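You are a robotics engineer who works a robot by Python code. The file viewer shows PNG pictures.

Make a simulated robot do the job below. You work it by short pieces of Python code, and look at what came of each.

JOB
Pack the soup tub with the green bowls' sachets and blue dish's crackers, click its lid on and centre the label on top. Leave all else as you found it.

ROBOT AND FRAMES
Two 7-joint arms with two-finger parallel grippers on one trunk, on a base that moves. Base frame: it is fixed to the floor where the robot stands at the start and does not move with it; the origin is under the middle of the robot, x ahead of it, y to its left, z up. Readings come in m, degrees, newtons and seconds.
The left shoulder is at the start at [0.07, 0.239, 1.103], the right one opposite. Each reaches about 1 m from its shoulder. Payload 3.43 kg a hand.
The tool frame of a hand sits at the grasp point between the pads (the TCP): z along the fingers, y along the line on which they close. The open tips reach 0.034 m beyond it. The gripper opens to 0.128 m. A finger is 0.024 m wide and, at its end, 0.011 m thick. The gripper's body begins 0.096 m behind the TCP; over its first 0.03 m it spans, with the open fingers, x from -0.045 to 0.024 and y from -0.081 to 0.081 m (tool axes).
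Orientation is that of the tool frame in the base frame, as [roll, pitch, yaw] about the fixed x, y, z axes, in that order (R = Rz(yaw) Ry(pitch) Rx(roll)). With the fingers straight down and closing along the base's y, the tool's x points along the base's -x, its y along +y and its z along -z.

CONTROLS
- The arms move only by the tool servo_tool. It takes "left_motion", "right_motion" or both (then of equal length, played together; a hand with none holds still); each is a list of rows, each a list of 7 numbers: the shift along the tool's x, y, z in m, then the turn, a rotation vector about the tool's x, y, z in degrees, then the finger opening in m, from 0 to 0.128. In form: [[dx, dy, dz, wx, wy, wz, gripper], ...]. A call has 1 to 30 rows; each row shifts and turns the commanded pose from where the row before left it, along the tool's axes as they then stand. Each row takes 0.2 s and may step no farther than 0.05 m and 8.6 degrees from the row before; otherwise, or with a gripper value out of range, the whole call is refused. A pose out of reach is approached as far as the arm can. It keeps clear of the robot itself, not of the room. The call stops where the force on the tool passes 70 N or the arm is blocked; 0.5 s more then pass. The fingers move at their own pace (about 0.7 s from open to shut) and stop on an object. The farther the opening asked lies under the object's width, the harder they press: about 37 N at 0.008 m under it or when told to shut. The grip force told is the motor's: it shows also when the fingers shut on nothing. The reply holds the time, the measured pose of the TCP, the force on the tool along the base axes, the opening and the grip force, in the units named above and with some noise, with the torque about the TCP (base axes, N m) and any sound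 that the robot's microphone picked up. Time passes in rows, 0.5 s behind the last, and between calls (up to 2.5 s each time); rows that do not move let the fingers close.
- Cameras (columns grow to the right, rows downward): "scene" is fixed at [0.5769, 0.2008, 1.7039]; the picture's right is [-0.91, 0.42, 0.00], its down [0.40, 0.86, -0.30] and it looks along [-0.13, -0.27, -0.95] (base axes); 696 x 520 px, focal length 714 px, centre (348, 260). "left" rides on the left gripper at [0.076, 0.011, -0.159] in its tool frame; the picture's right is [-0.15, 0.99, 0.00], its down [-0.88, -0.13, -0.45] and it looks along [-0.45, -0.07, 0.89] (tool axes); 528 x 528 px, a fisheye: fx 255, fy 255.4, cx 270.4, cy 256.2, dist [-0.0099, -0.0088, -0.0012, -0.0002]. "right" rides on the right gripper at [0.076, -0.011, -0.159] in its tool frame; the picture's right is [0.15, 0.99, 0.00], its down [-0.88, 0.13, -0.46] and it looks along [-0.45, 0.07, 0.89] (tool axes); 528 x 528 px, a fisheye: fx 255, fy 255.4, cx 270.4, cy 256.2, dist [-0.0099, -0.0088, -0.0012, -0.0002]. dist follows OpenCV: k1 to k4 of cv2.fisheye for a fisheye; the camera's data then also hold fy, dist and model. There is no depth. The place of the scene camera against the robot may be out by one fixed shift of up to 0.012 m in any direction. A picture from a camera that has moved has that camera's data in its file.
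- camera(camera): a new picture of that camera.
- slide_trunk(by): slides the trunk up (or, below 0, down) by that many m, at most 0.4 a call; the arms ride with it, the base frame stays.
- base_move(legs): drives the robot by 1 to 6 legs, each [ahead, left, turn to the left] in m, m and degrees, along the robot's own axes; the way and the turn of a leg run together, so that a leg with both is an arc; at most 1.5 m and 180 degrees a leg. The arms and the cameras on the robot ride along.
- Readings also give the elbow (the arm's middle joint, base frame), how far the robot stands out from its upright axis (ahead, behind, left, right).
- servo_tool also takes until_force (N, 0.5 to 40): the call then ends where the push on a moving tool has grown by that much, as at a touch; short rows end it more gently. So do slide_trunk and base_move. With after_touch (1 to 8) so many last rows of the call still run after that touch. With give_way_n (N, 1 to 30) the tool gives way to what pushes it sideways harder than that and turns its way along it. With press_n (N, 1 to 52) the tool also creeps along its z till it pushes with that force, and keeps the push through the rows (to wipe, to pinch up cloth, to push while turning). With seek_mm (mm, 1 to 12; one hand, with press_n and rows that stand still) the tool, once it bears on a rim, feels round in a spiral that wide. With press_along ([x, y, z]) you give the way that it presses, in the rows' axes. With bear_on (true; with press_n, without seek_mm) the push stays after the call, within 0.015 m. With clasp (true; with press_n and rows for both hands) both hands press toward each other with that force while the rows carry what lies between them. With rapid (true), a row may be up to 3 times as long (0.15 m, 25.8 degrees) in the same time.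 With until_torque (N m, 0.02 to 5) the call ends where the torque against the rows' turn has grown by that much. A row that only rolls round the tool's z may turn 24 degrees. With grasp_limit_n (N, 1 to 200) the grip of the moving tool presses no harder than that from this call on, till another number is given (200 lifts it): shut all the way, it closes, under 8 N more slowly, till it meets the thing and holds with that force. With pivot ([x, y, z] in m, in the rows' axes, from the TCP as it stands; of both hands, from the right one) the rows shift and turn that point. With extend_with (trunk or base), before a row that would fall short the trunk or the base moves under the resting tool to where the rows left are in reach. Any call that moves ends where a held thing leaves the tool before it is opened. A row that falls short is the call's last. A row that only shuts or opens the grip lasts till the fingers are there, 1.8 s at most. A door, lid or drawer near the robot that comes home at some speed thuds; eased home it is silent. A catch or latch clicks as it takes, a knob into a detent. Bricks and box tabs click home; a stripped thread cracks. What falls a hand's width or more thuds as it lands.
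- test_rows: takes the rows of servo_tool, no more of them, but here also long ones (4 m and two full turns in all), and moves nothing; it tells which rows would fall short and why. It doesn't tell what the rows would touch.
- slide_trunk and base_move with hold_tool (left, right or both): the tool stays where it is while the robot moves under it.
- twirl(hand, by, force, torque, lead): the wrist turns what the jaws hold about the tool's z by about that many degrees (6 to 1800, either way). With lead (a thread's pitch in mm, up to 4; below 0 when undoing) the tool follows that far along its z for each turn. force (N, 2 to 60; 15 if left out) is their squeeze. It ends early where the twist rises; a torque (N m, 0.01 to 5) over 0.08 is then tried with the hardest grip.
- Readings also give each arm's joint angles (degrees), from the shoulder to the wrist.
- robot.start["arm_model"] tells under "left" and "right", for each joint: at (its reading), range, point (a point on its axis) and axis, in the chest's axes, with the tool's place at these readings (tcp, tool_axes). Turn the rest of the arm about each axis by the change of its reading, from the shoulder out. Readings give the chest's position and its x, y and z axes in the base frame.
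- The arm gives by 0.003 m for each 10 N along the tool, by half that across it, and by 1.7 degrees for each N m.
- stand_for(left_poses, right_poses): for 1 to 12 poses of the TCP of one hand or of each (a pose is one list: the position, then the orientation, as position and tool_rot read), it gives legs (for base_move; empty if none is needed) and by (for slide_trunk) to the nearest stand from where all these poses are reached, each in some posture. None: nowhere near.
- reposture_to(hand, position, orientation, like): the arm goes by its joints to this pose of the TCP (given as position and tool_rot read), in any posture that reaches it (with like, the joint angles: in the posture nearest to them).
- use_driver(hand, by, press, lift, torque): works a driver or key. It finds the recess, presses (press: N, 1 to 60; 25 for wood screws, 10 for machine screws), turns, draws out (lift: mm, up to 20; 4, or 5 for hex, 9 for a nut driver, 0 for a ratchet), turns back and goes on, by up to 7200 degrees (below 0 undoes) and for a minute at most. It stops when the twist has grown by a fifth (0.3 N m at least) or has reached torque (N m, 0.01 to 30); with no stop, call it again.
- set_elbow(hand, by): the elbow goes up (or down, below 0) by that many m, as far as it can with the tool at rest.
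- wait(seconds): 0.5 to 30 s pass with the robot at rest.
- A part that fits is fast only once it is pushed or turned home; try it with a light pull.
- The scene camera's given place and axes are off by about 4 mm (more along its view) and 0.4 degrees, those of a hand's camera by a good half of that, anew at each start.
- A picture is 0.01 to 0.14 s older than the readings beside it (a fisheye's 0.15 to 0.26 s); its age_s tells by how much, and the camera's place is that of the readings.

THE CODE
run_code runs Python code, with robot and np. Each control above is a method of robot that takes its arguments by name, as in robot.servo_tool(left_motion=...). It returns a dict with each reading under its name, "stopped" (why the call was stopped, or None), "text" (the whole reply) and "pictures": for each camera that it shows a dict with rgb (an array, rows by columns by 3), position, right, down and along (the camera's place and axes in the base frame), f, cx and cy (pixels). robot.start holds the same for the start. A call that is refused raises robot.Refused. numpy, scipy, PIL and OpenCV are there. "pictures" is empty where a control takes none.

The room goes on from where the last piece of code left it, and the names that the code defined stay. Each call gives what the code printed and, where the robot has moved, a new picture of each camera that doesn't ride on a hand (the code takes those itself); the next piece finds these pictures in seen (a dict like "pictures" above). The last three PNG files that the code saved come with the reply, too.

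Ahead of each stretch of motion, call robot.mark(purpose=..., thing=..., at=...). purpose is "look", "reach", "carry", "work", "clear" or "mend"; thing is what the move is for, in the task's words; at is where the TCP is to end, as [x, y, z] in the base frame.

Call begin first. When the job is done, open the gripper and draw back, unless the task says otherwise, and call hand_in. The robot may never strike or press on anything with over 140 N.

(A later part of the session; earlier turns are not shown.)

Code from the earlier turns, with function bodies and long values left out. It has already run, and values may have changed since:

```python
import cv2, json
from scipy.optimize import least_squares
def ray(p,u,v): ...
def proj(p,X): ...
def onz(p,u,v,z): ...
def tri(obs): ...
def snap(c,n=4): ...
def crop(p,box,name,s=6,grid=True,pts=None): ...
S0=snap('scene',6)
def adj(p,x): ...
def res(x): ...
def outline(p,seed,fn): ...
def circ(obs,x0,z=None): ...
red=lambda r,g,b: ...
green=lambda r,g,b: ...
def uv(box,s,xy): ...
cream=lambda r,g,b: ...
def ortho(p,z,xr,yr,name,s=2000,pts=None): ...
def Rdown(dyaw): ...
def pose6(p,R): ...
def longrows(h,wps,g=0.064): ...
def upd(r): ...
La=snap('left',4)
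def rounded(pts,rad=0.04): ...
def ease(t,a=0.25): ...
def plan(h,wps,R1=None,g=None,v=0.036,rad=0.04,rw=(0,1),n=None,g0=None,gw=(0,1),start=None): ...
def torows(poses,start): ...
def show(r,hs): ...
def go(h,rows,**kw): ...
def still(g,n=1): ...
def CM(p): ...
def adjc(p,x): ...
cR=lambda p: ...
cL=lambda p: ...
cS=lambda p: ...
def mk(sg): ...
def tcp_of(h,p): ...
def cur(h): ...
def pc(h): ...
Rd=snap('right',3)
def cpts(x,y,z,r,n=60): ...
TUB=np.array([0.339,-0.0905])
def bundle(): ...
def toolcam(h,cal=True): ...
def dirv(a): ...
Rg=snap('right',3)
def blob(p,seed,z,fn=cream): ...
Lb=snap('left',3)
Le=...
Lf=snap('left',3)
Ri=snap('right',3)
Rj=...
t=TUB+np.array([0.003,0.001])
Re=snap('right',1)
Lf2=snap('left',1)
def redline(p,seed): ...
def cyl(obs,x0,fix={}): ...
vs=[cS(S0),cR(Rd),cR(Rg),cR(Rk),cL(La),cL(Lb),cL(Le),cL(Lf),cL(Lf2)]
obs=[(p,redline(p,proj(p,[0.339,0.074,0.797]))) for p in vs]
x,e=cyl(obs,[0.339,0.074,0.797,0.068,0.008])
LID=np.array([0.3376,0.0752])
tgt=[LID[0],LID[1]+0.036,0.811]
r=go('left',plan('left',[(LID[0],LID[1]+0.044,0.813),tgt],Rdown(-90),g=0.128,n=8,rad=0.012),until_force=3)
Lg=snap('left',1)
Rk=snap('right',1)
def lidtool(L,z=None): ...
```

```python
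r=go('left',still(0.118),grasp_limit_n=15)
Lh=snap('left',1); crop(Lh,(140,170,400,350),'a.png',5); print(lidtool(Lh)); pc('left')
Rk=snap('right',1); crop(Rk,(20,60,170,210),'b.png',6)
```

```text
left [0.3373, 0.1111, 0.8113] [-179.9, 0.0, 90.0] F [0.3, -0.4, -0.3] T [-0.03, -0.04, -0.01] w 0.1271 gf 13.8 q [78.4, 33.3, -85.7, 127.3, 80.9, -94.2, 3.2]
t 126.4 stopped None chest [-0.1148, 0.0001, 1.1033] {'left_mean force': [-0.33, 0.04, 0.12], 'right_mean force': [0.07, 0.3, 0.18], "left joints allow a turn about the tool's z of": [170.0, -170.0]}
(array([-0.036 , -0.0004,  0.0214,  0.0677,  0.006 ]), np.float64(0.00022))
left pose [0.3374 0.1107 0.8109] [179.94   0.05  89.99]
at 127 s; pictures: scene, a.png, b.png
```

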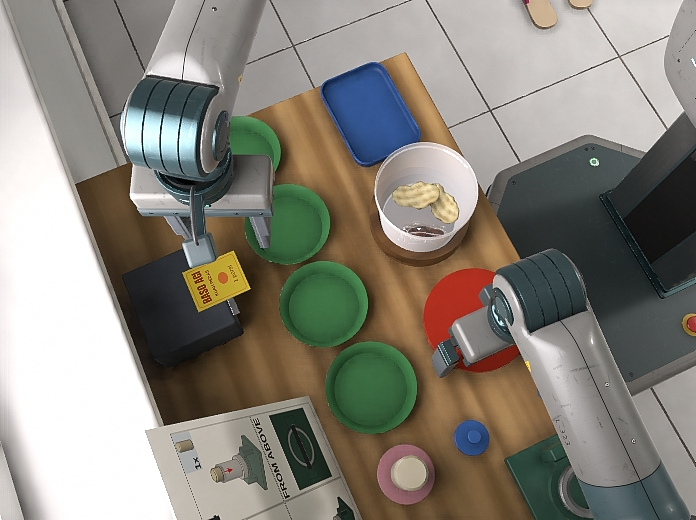

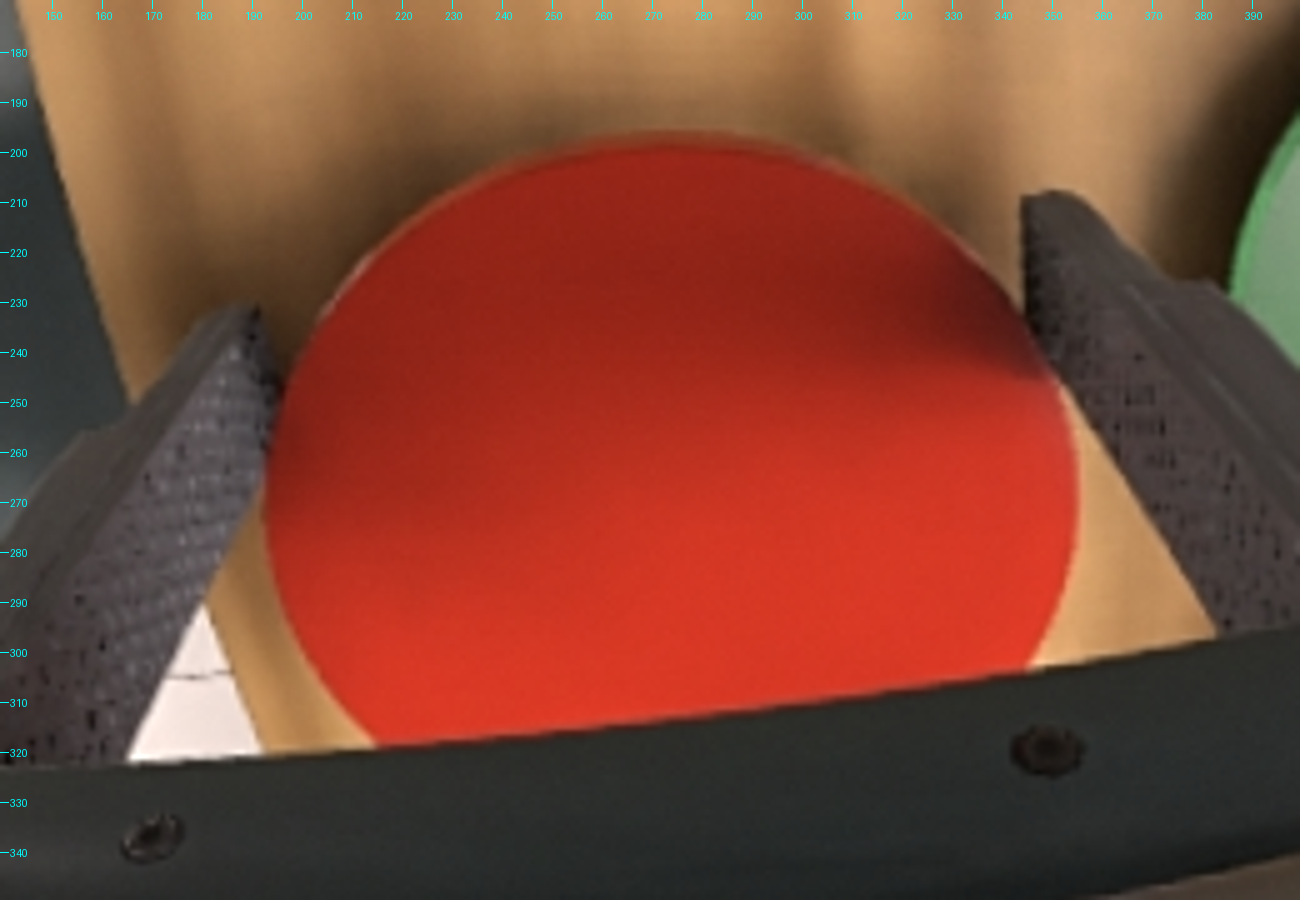

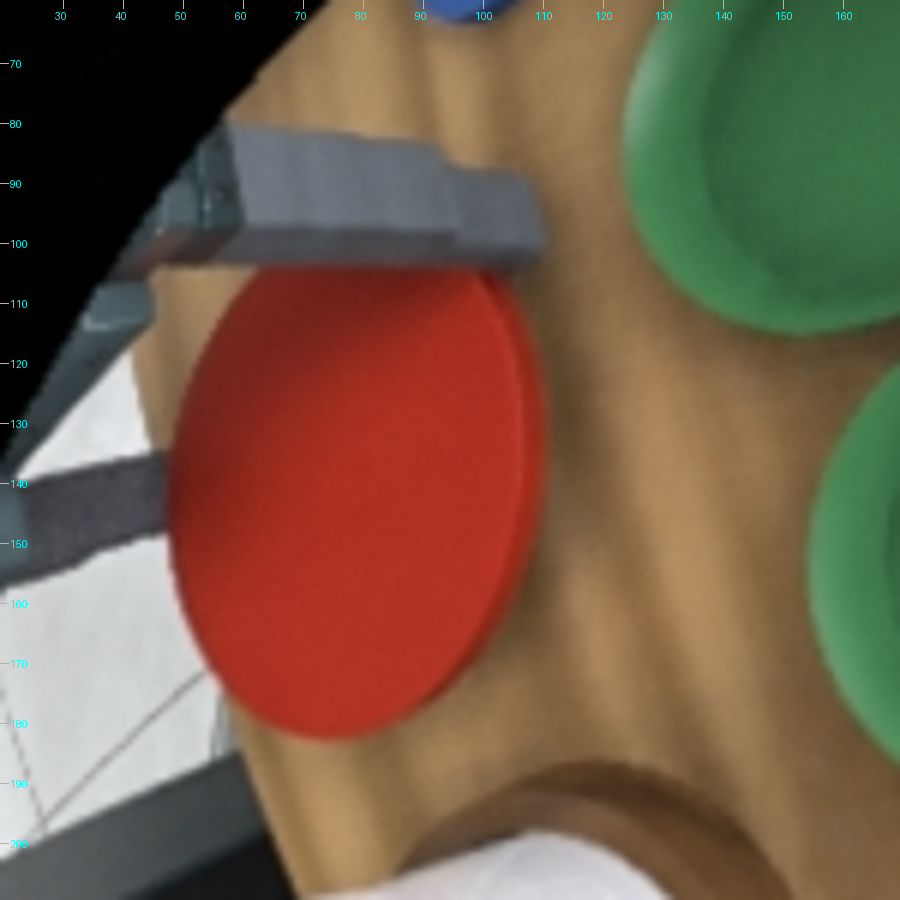

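```python
p,R=cur('left')
robot.mark(purpose='carry',thing='lid onto the soup tub',at=[0.338,-0.054,0.89])
r=go('left',plan('left',[(p[0],p[1],0.85)],Rdown(-90),g=0.118,n=5)); pc('left')
Li=snap('left',1); crop(Li,(140,170,400,350),'a.png',5); print(lidtool(Li))
Rk=snap('right',1); Sx=snap('scene',1)
def rimpts(p,x,w=3,n=120):
    C=cpts(*x,n); U=proj(p,C); U2=proj(p,cpts(x[0],x[1],x[2],x[3]+0.001,n)); Ub=proj(p,cpts(x[0],x[1],x[2]-0.01,x[3],n))
    f=p['rgb'].astype(np.float32)[...,1:].mean(-1); out=[]
    for u,u2,ub in zip(U,U2,Ub):
        nv=u-U.mean(0); nv/=np.linalg.norm(nv)
        if (ub-u)@nv>0: continue
        s=np.arange(-w,w+.01,0.25); Q=(u+s[:,None]*nv).astype(np.float32)
        v=cv2.remap(f,Q[None,:,0],Q[None,:,1],cv2.INTER_CUBIC)[0]; g=v[4:]-v[:-4]; k=np.argmin(g)
        if g[k]<-15 and 0<k<len(g)-1: out.append(u+s[k+2]*nv)
    return np.array(out)
x0=[0.338,-0.089,0.872,0.065]
obs=[(p,rimpts(p,x0,4)) for p in [cS(S0),cR(Rd),cL(Le),cR(Rj),cR(Ri),cR(Re),cL(La),cR(Rk),cS(Sx)]]
x,e=circ(obs[:7],x0); print(x,e)
for o in obs: print(len(o[1]),circ([o],x,x[2]))
crop(Rk,(20,60,190,310),'b.png',5,pts=proj(cR(Rk),cpts(*x)))
crop(Sx,(360,130,490,275),'c.png',7,pts=proj(cS(Sx),cpts(*x)))
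RIM=x
```

```text
left [0.3382, 0.1102, 0.8505] [-179.9, 0.0, 90.0] F [-0.2, 0.5, -0.4] T [-0.01, 0.0, -0.01] w 0.1271 gf 13.3 q [81.9, 33.2, -82.9, 127.9, 86.0, -96.3, 4.1]
t 131.7 stopped None chest [-0.1148, 0.0001, 1.1033] {"left joints allow a turn about the tool's z of": [170.0, -170.0]}
left pose [0.3382 0.1107 0.85  ] [179.98   0.03  90.09]
(array([-0.036 , -0.0004,  0.0213,  0.0677,  0.006 ]), np.float64(0.00029))
[ 0.3381 -0.0901  0.8696  0.0652] 0.00043
68 (array([ 0.3375, -0.0896,  0.8696,  0.0653]), np.float64(0.00017))
75 (array([ 0.3383, -0.09  ,  0.8696,  0.0653]), np.float64(0.00011))
35 (array([ 0.3374, -0.091 ,  0.8696,  0.0652]), np.float64(0.00014))
55 (array([ 0.3385, -0.0902,  0.8696,  0.0652]), np.float64(0.00017))
62 (array([ 0.3377, -0.0895,  0.8696,  0.0646]), np.float64(0.00062))
38 (array([ 0.3382, -0.0916,  0.8696,  0.0655]), np.float64(5e-05))
66 (array([ 0.3387, -0.0897,  0.8696,  0.0655]), np.float64(0.00049))
58 (array([ 0.3374, -0.0913,  0.8696,  0.0657]), np.float64(0.00046))
68 (array([ 0.3375, -0.0896,  0.8696,  0.0653]), np.float64(0.00018))
at 133 s; pictures: scene, a.png, b.png, c.png
```

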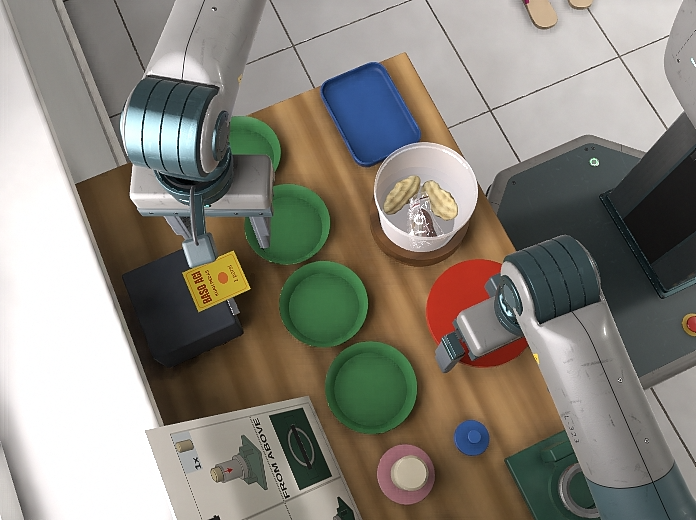

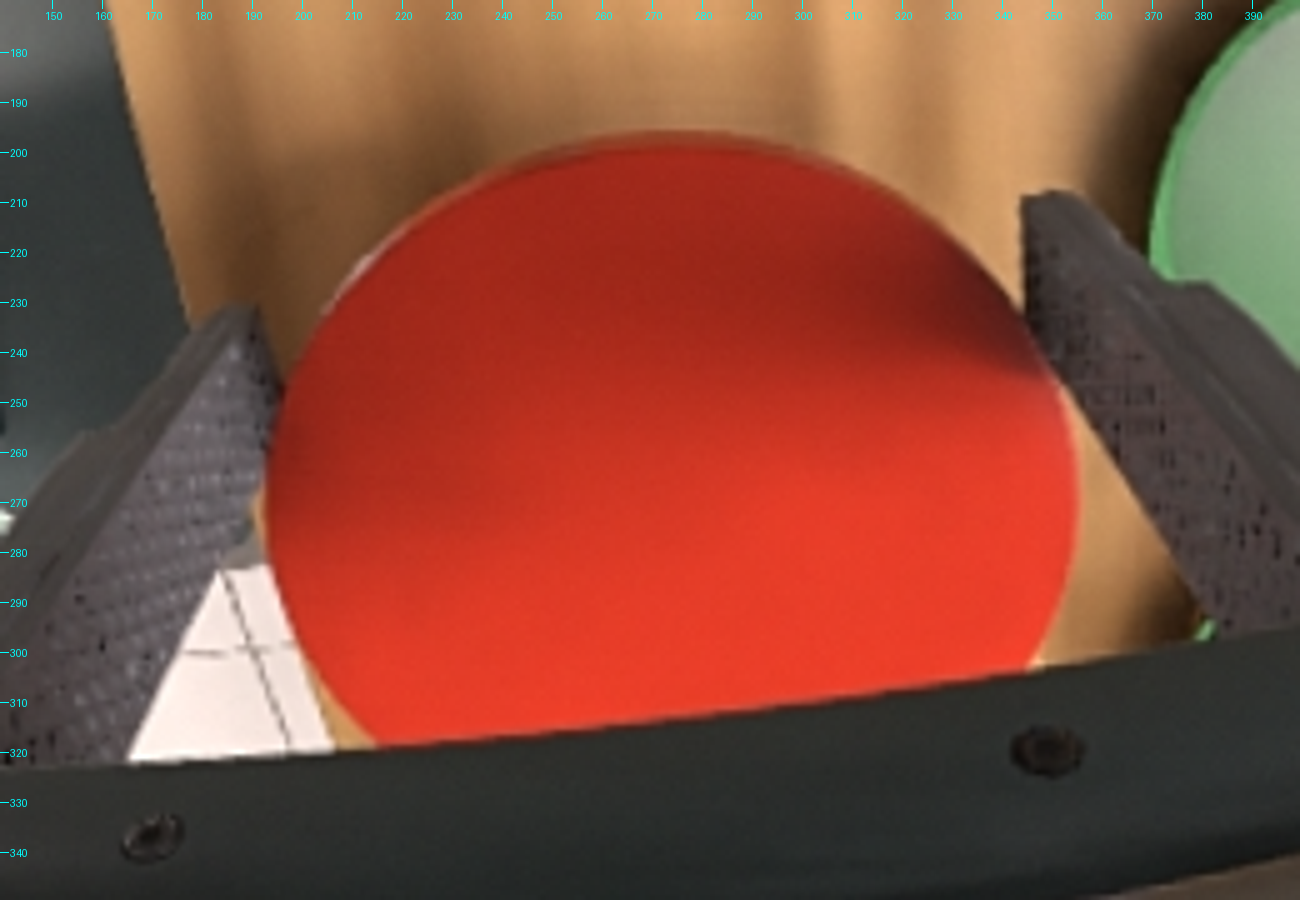

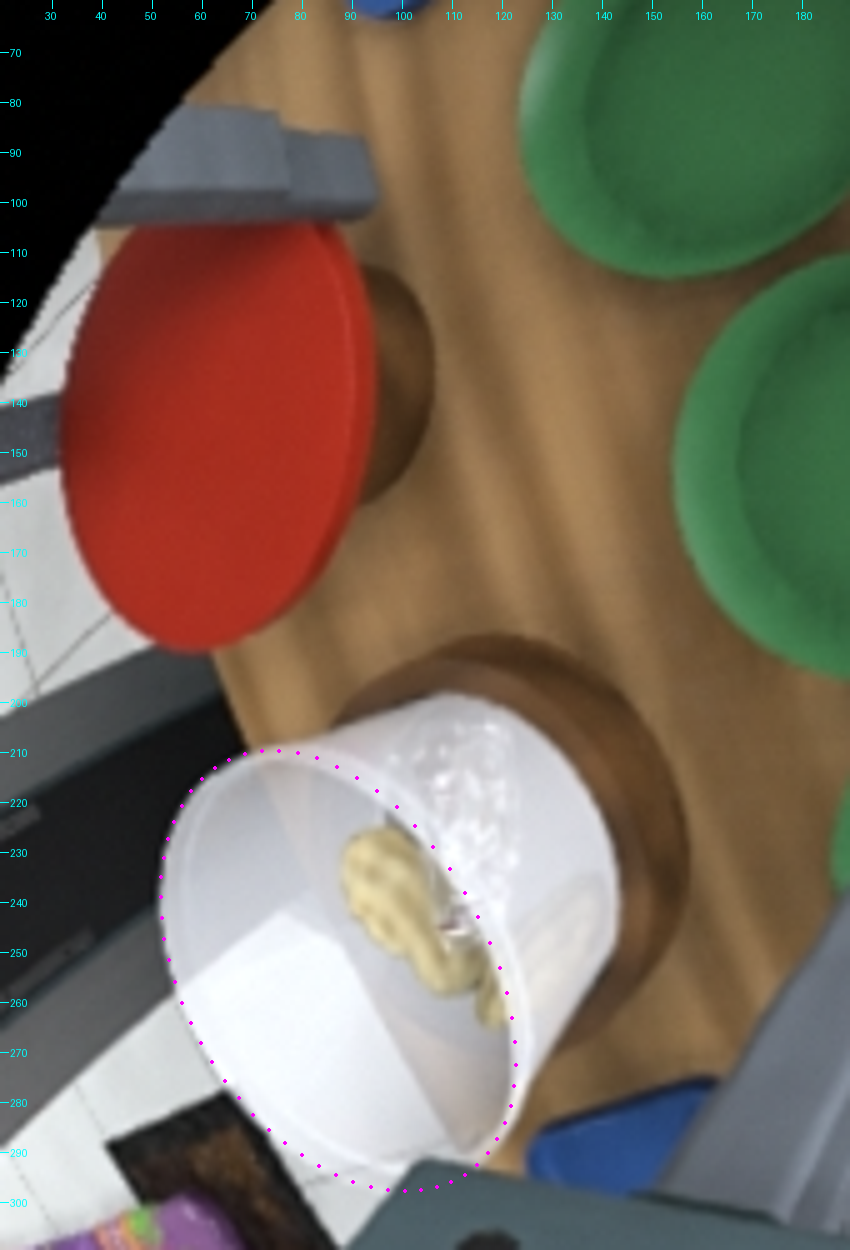

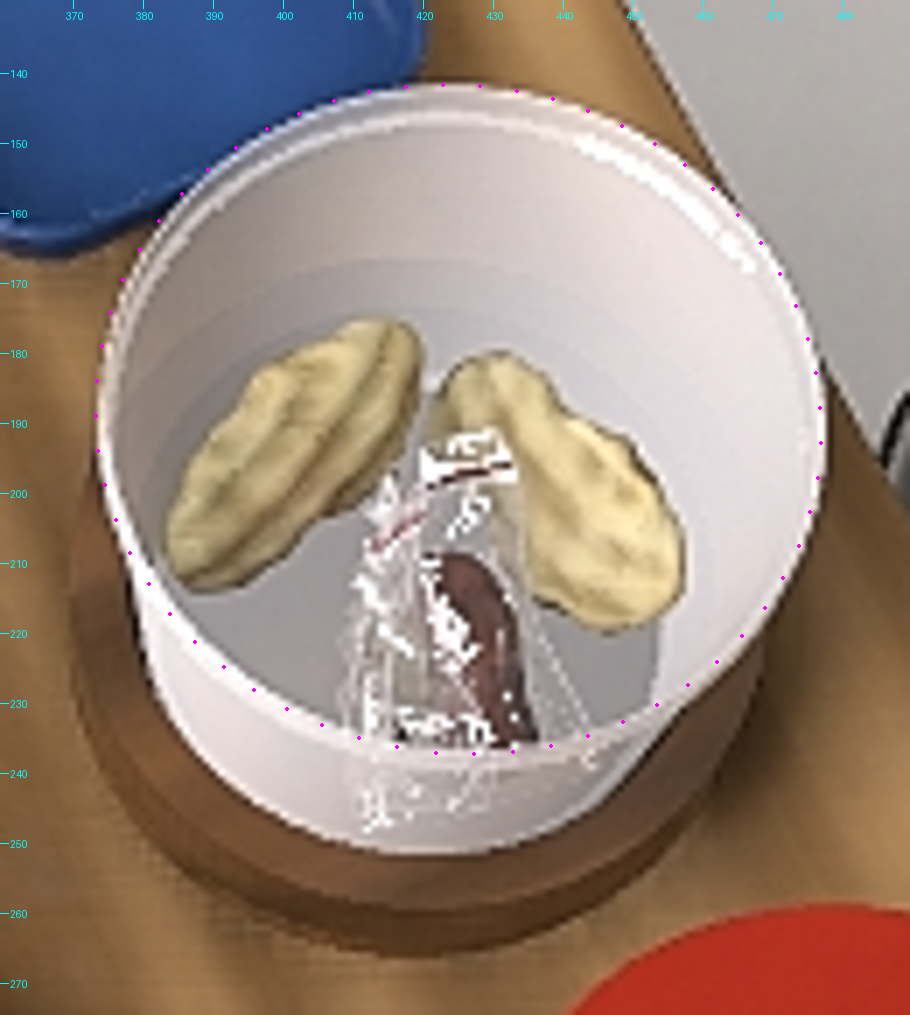

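```python
p,R=cur('left'); t=[0.3378,-0.0545]
rows=plan('left',[(p[0],p[1],0.932),(*t,0.932),(*t,0.909)],Rdown(-90),g=0.118,rad=[0.035,0.025],v=0.024)+still(0.118,2)
robot.mark(purpose='carry',thing='lid onto the soup tub',at=[*t,0.887])
r=go('left',rows); pc('left')
Lj=snap('left',1); crop(Lj,(140,130,400,350),'a.png',5,pts=proj(cL(Lj),cpts(*RIM))); print(lidtool(Lj))
Rl=snap('right',1); Sy=snap('scene',1)
pl,Rl_=tcp_of('left',Lj); lc=pl+Rl_.apply([-0.0357,0,0.0145]); print('lid by hand',lc)
o=(cR(Rl),redline(Rl,proj(cR(Rl),lc))); print(cyl([o],[*lc,0.0677,0.011],{2:lc[2],4:0.011}),cyl([o],[*lc,0.0677,0.011],{3:0.0677,4:0.011}))
crop(Rl,(20,160,190,310),'b.png',6,pts=proj(cR(Rl),np.r_[cpts(*RIM),cpts(RIM[0],RIM[1],lc[2],0.0677)]))
crop(Sy,(360,120,490,275),'c.png',6,pts=proj(cS(Sy),cpts(0.3375,-0.0896,lc[2],0.0677)))
```

```text
left [0.3378, -0.0572, 0.9098] [-179.7, -0.1, 89.6] F [0.1, -0.3, 0.6] T [0.01, 0.0, -0.01] w 0.1271 gf 12.9 q [89.3, 9.1, -82.1, 112.6, 92.3, -97.6, 13.2]
t 139.1 stopped None chest [-0.1135, -0.0011, 1.1028] {'left_mean force': [-0.02, -0.26, -0.18], 'right_mean force': [-0.22, 0.3, -0.32], "left joints allow a turn about the tool's z of": [180.0, -160.0]}
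left pose [ 0.3364 -0.0568  0.9084] [-179.82   -0.12   89.56]
(array([-0.0354, -0.0001,  0.0212,  0.0677,  0.006 ]), np.float64(0.0004))
lid by hand [ 0.33607992 -0.092442    0.89380416]
(array([ 0.3352, -0.0917,  0.8938,  0.0687,  0.011 ]), np.float64(0.00118)) (array([ 0.339 , -0.0909,  0.8969,  0.0677,  0.011 ]), np.float64(0.00114))
at 140 s; pictures: scene, a.png, b.png, c.png
```

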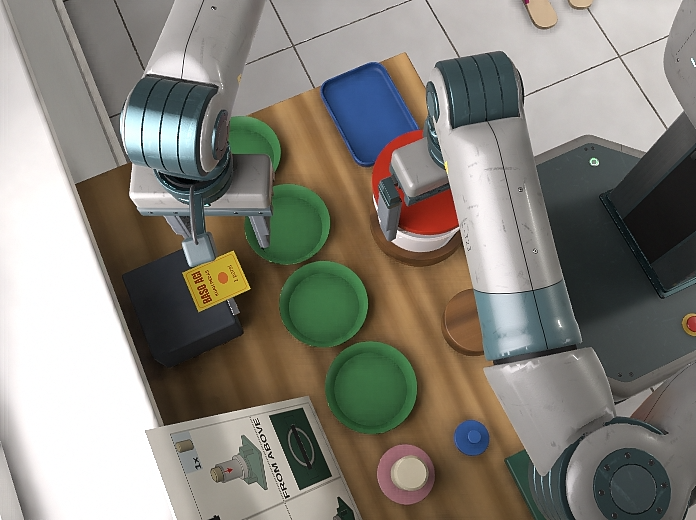

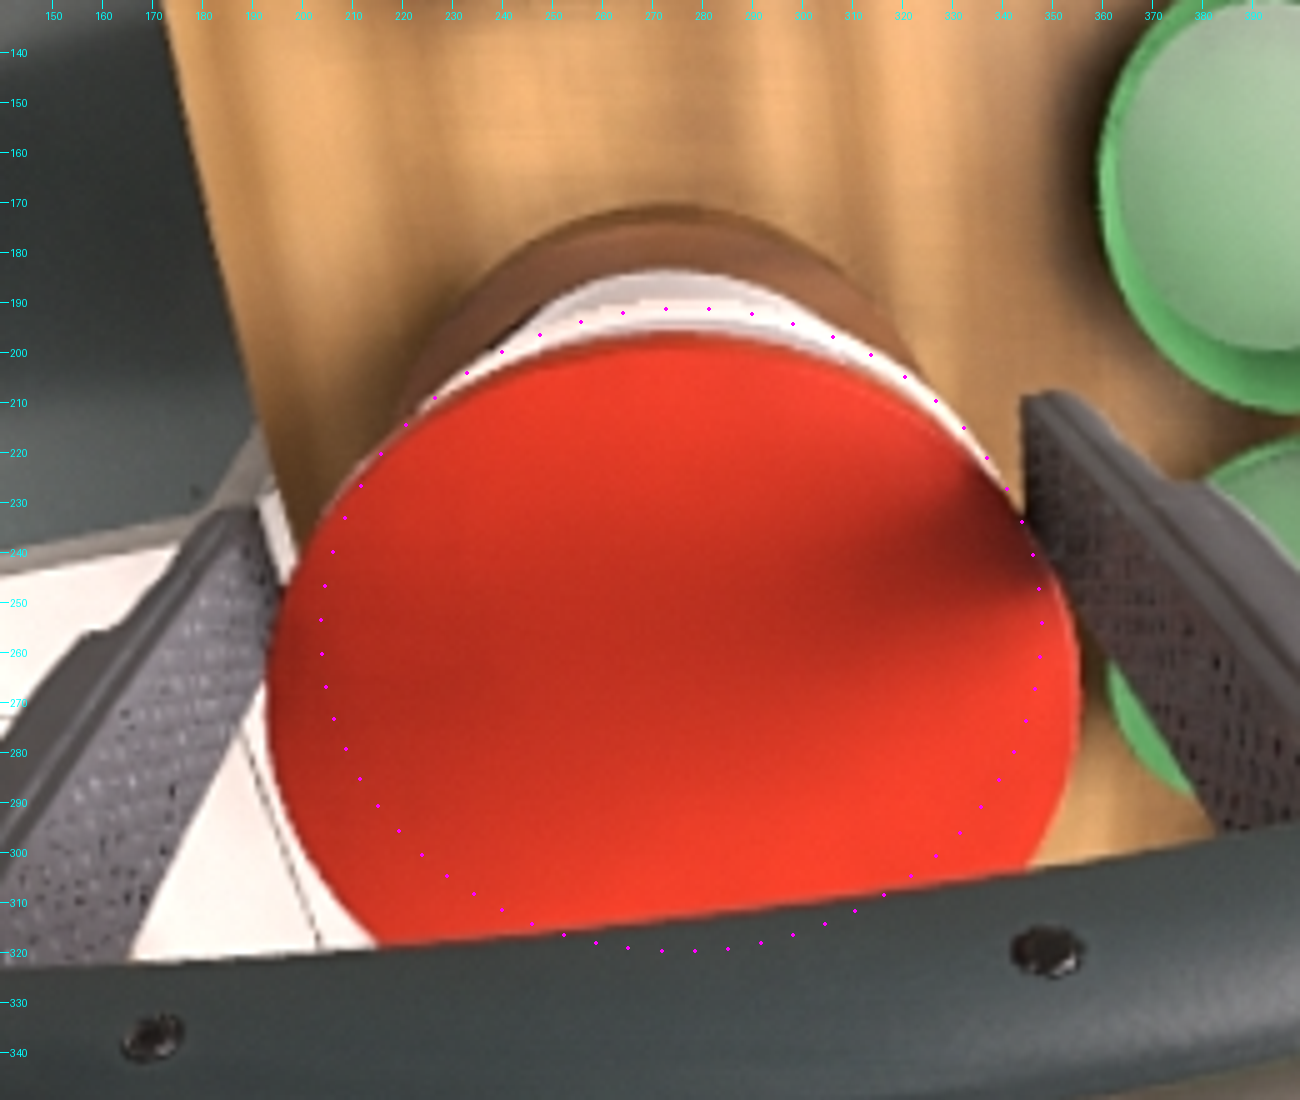

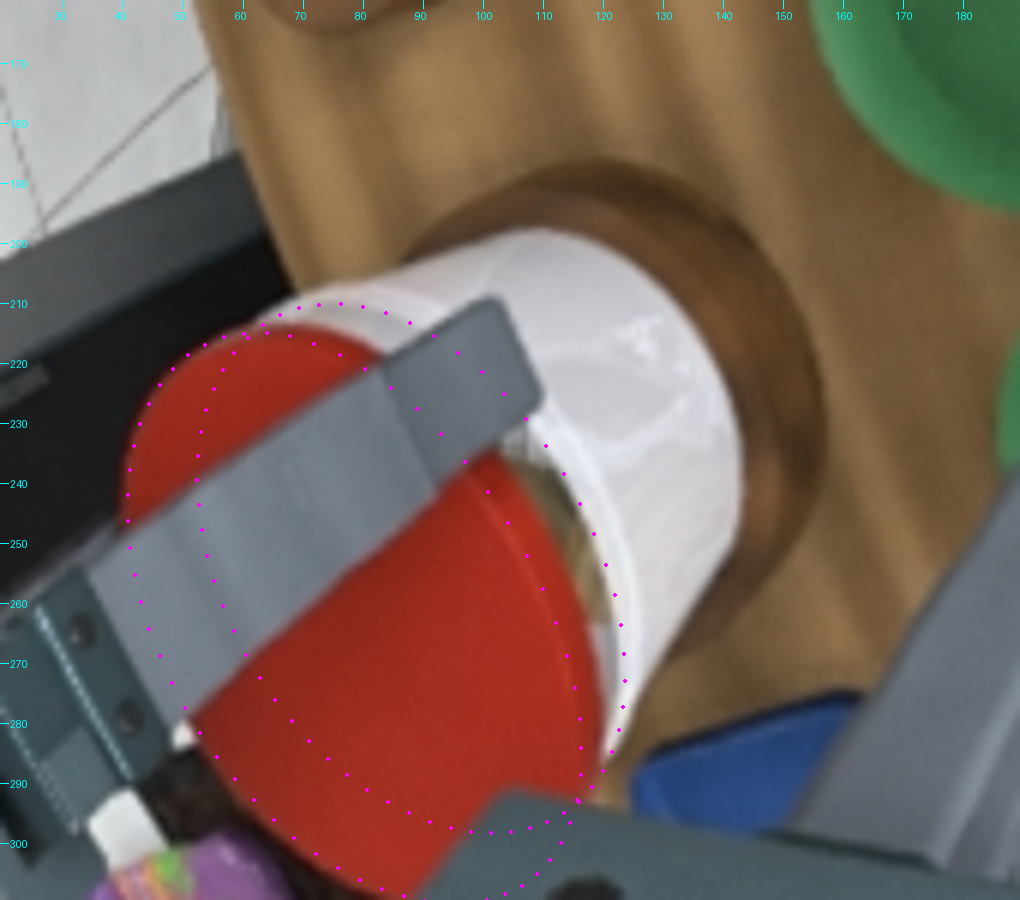

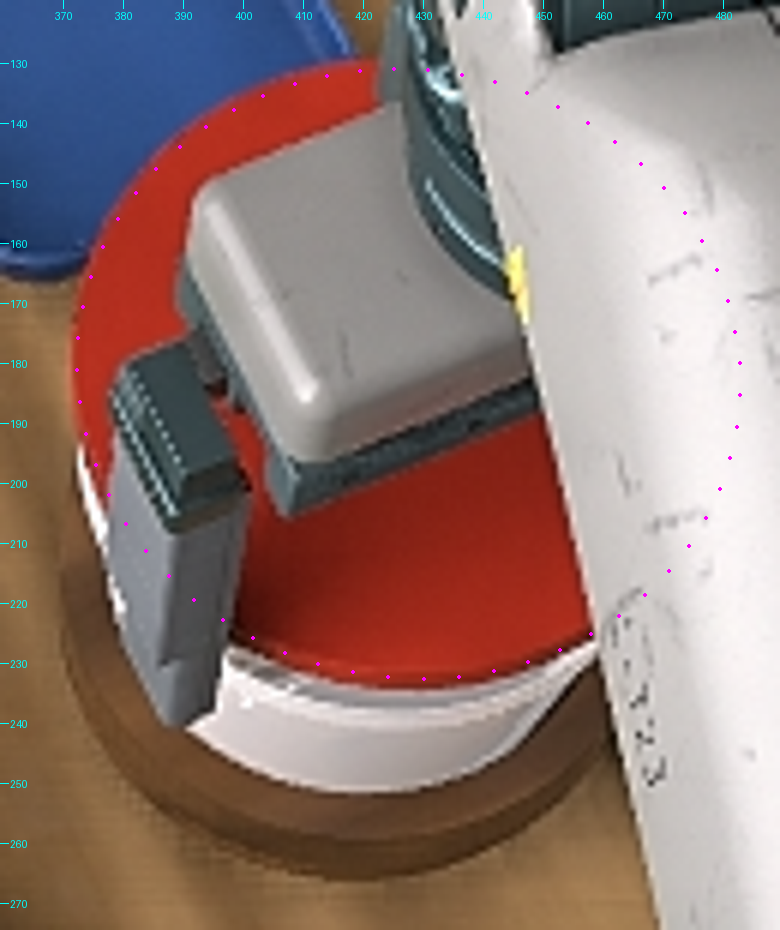

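```python
p,R=cur('left'); print(p); t=[0.3376,-0.0543]
r=go('left',plan('left',[(*t,0.904),(*t,0.899)],Rdown(-90),g=0.118,n=4,rad=0.002)+still(0.118,1)); 
def lidcheck():
    global Lj,Rl,Sy
    Lj=snap('left',1); crop(Lj,(160,150,380,300),'a.png',6,pts=proj(cL(Lj),cpts(*RIM))); print(lidtool(Lj))
    Rl=snap('right',1); Sy=snap('scene',1)
    pl,Rl_=tcp_of('left',Lj); lc=pl+Rl_.apply([-0.0357,0,0.0145]); print('tcp',pl,'lid by hand',lc)
    crop(Rl,(20,160,190,310),'b.png',6,pts=proj(cR(Rl),np.r_[cpts(RIM[0],RIM[1],lc[2],0.0677)]))
    crop(Sy,(360,120,490,275),'c.png',6,pts=proj(cS(Sy),cpts(0.3375,-0.0896,lc[2],0.0677)))
lidcheck()
```

```text
[ 0.3364028  -0.05677482  0.90847915]
left [0.3366, -0.0518, 0.8987] [-179.7, -0.2, 90.0] F [-0.7, -0.2, -0.4] T [-0.02, -0.02, -0.01] w 0.1271 gf 12.8 q [88.4, 9.7, -82.8, 113.1, 91.3, -97.2, 13.4]
t 145.0 stopped None chest [-0.1135, -0.0011, 1.1028] {"left joints allow a turn about the tool's z of": [180.0, -160.0]}
(array([-0.0357, -0.0002,  0.0213,  0.0677,  0.006 ]), np.float64(0.0004))
tcp [ 0.33883912 -0.05241994  0.8996574 ] lid by hand [ 0.33882133 -0.08806595  0.88502519]
at 146 s; pictures: scene, a.png, b.png, c.png
```

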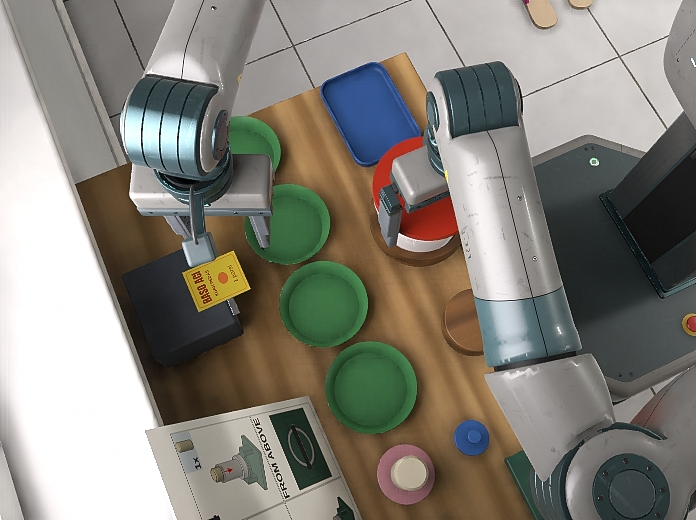

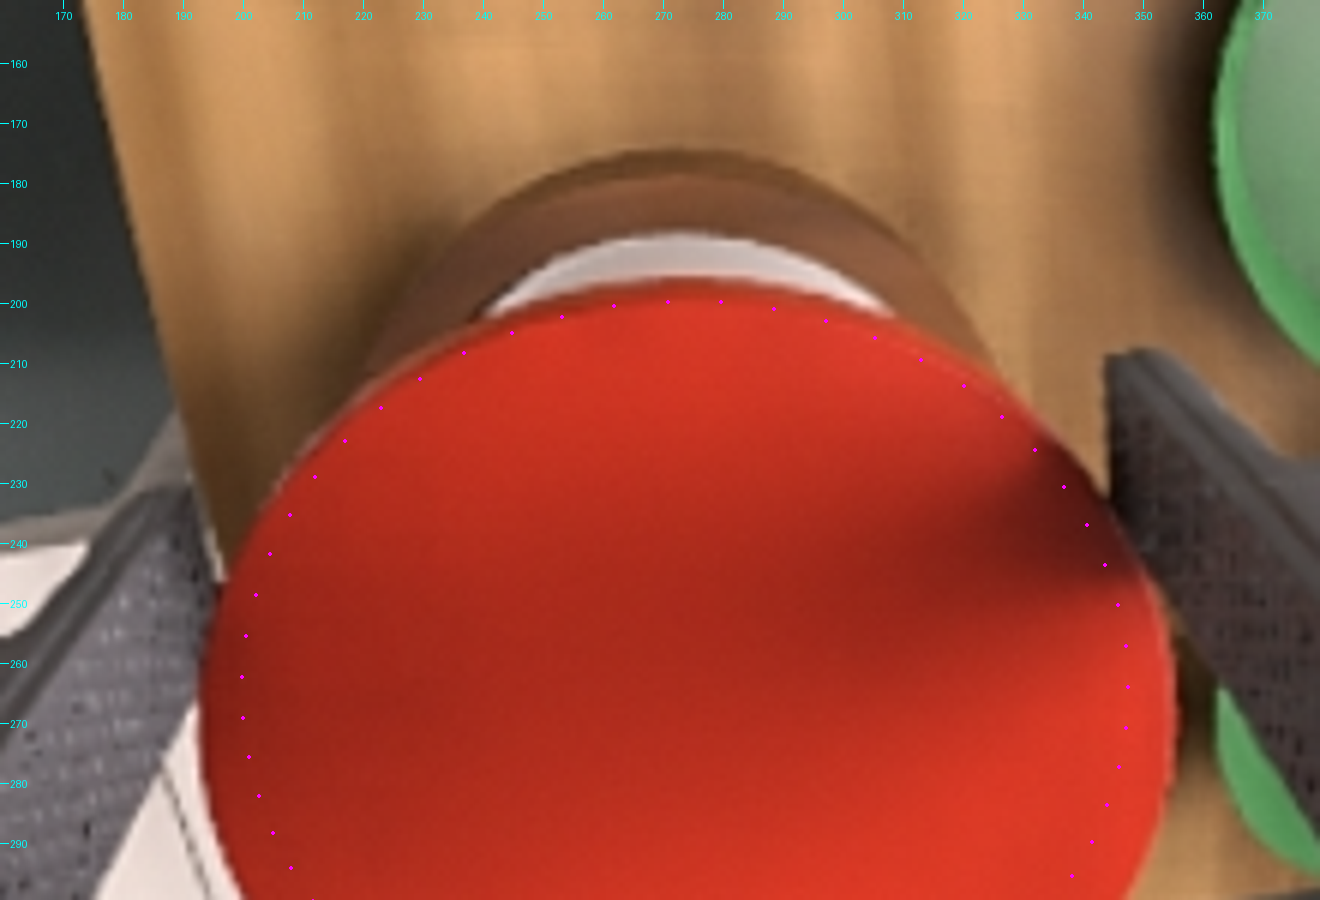

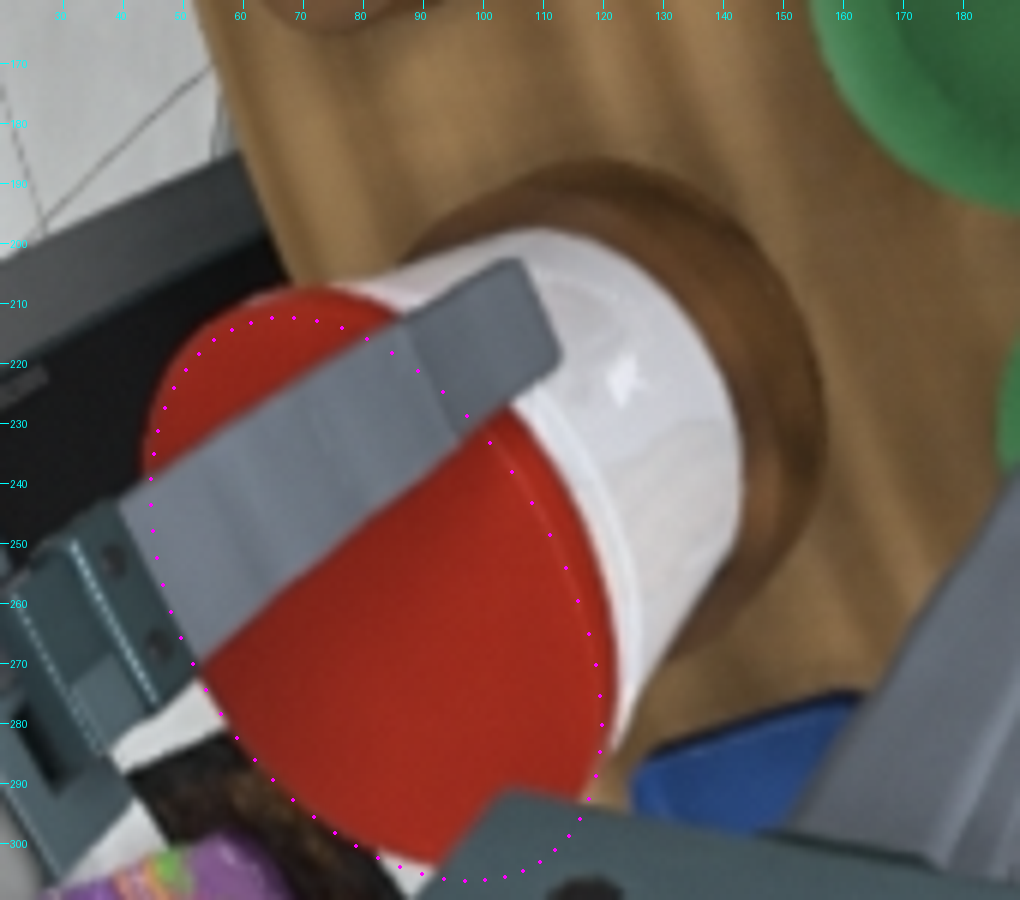

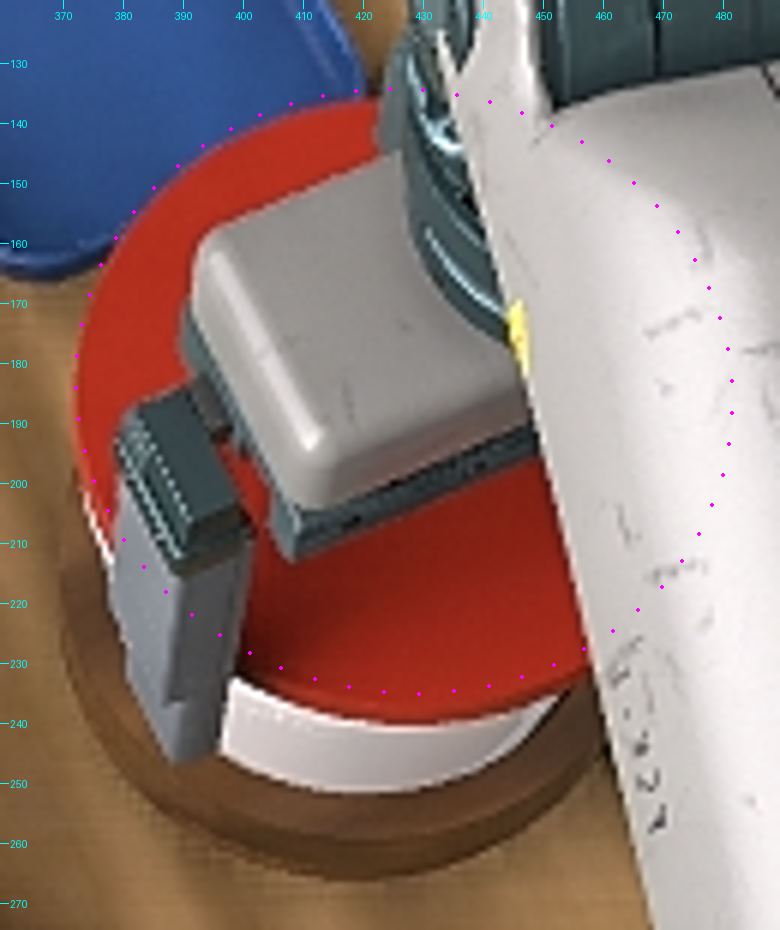

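```python
def arcs(p,x,h=0.011,w=4,n=180,boxes=None):
    f=(p['rgb'][...,0].astype(np.float32)-1.2*p['rgb'][...,1].astype(np.float32)); out=[]
    U=proj(p,cpts(*x[:4],n)); Ub=proj(p,cpts(x[0],x[1],x[2]-h,x[3],n)); 
    for i,(u,ub) in enumerate(zip(U,Ub)):
        t=U[(i+1)%n]-U[i-1]; nv=np.array([t[1],-t[0]]); nv/=np.linalg.norm(nv)
        if nv@(u-U.mean(0))<0: nv=-nv
        if (ub-u)@nv>0: u=ub
        if boxes and not any(b[0]<u[0]<b[2] and b[1]<u[1]<b[3] for b in boxes): continue
        s=np.arange(-w,w+.01,0.25); Q=(u+s[:,None]*nv).astype(np.float32)
        v=cv2.remap(f,Q[None,:,0],Q[None,:,1],cv2.INTER_LINEAR)[0]
        if v[:3].mean()-v[-3:].mean()<40: continue
        m=(v[:3].mean()+v[-3:].mean())/2; k=np.where((v[:-1]>=m)&(v[1:]<m))[0][-1]
        out.append(u+nv*(s[k]+(v[k]-m)/(v[k]-v[k+1])*0.25))
    return np.array(out)
x=[0.3388,-0.088,0.885,0.0677,0.011]
o=(cS(Sy),arcs(cS(Sy),x,boxes=[(360,120,420,198),(402,230,450,250)])); print('scene',cyl([o],x,{2:0.885,4:0.009}),'tub 0.3375 -0.0896')
o2=(cR(Rl),arcs(cR(Rl),x,w=5,boxes=[(40,200,82,236),(106,230,130,288),(56,275,88,310)])); print('right',cyl([o2],x,{2:0.885,4:0.011}))
print('both',cyl([o,o2],x,{4:0.011}))
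a=Rk['rgb'][180:200,95:150].astype(np.float32).mean(-1); 
for box in [(100,180,160,205),(135,200,185,260)]:
    A=cv2.resize(Rk['rgb'][box[1]:box[3],box[0]:box[2]],None,fx=8,fy=8,interpolation=cv2.INTER_CUBIC);B=cv2.resize(Rl['rgb'][box[1]-3:box[3]+3,box[0]-3:box[2]+3],None,fx=8,fy=8,interpolation=cv2.INTER_CUBIC)
    m=cv2.minMaxLoc(cv2.matchTemplate(B,A,cv2.TM_CCOEFF_NORMED)); print(np.array(m[3])/8-3)
print(proj(cR(Rl),[0.38,-0.06,0.78])-proj(cR(Rk),[0.38,-0.06,0.78]))
```

```text
scene (array([ 0.3384, -0.087 ,  0.885 ,  0.0682,  0.009 ]), np.float64(0.00011)) tub 0.3375 -0.0896
right (array([ 0.3374, -0.0868,  0.885 ,  0.068 ,  0.011 ]), np.float64(0.0003))
both (array([ 0.3391, -0.0868,  0.8864,  0.0676,  0.011 ]), np.float64(0.00025))
[-0.625 -0.875]
[-0.125 -0.25 ]
[0.96649551 0.53131237]
at 146 s; pictures: none, as the robot has not moved
```

```python
p,R=cur('left'); t=p[:2]+[-0.001,-0.0027]
poses=[(np.array([*t,p[2]-dz]),R,0.118) for dz in (0.001,0.002,0.004,0.006,0.008,0.010,0.012,0.014,0.016)]
r=go('left',torows(poses,(p,R)),until_force=5); print(r['text'][-300:])
lidcheck()
```

```text
left [0.3376, -0.0556, 0.8943] [-179.7, -0.3, 90.1] F [-0.3, 0.1, 0.0] T [0.02, 0.02, 0.01] w 0.1265 gf 14.5 q [88.1, 9.3, -83.1, 113.0, 90.8, -97.1, 13.7]
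t 150.3 stopped stopped in row 6 (left hand): the force on the tool changed by as much as was asked; the commanded pose now lies on the row's line, as far along as the tool got chest [-0.1134, -0.0012, 1.1027] {"left joints allow a turn about the tool's z of": [180.0, -160.0], 'stopped in row 6 (left hand)': "the force on the tool changed by as much as was asked; the commanded pose now lies on the row's line, as far along as the tool got"}
345, 0.445]
chest position: [-0.1134, -0.0012, 1.1027]
chest axes: [[1.0, -0.0001, -0.0049], [0.0001, 1.0, 0.0006], [0.0049, -0.0006, 1.0]]
stopped in row 6 (left hand): the force on the tool changed by as much as was asked; the commanded pose now lies on the row's line, as far along as the tool got
(array([-0.036 ,  0.    ,  0.0206,  0.0677,  0.006 ]), np.float64(0.00035))
tcp [ 0.33754405 -0.05515029  0.89450061] lid by hand [ 0.33761128 -0.09076967  0.87980383]
at 151 s; pictures: scene, a.png, b.png, c.png
```

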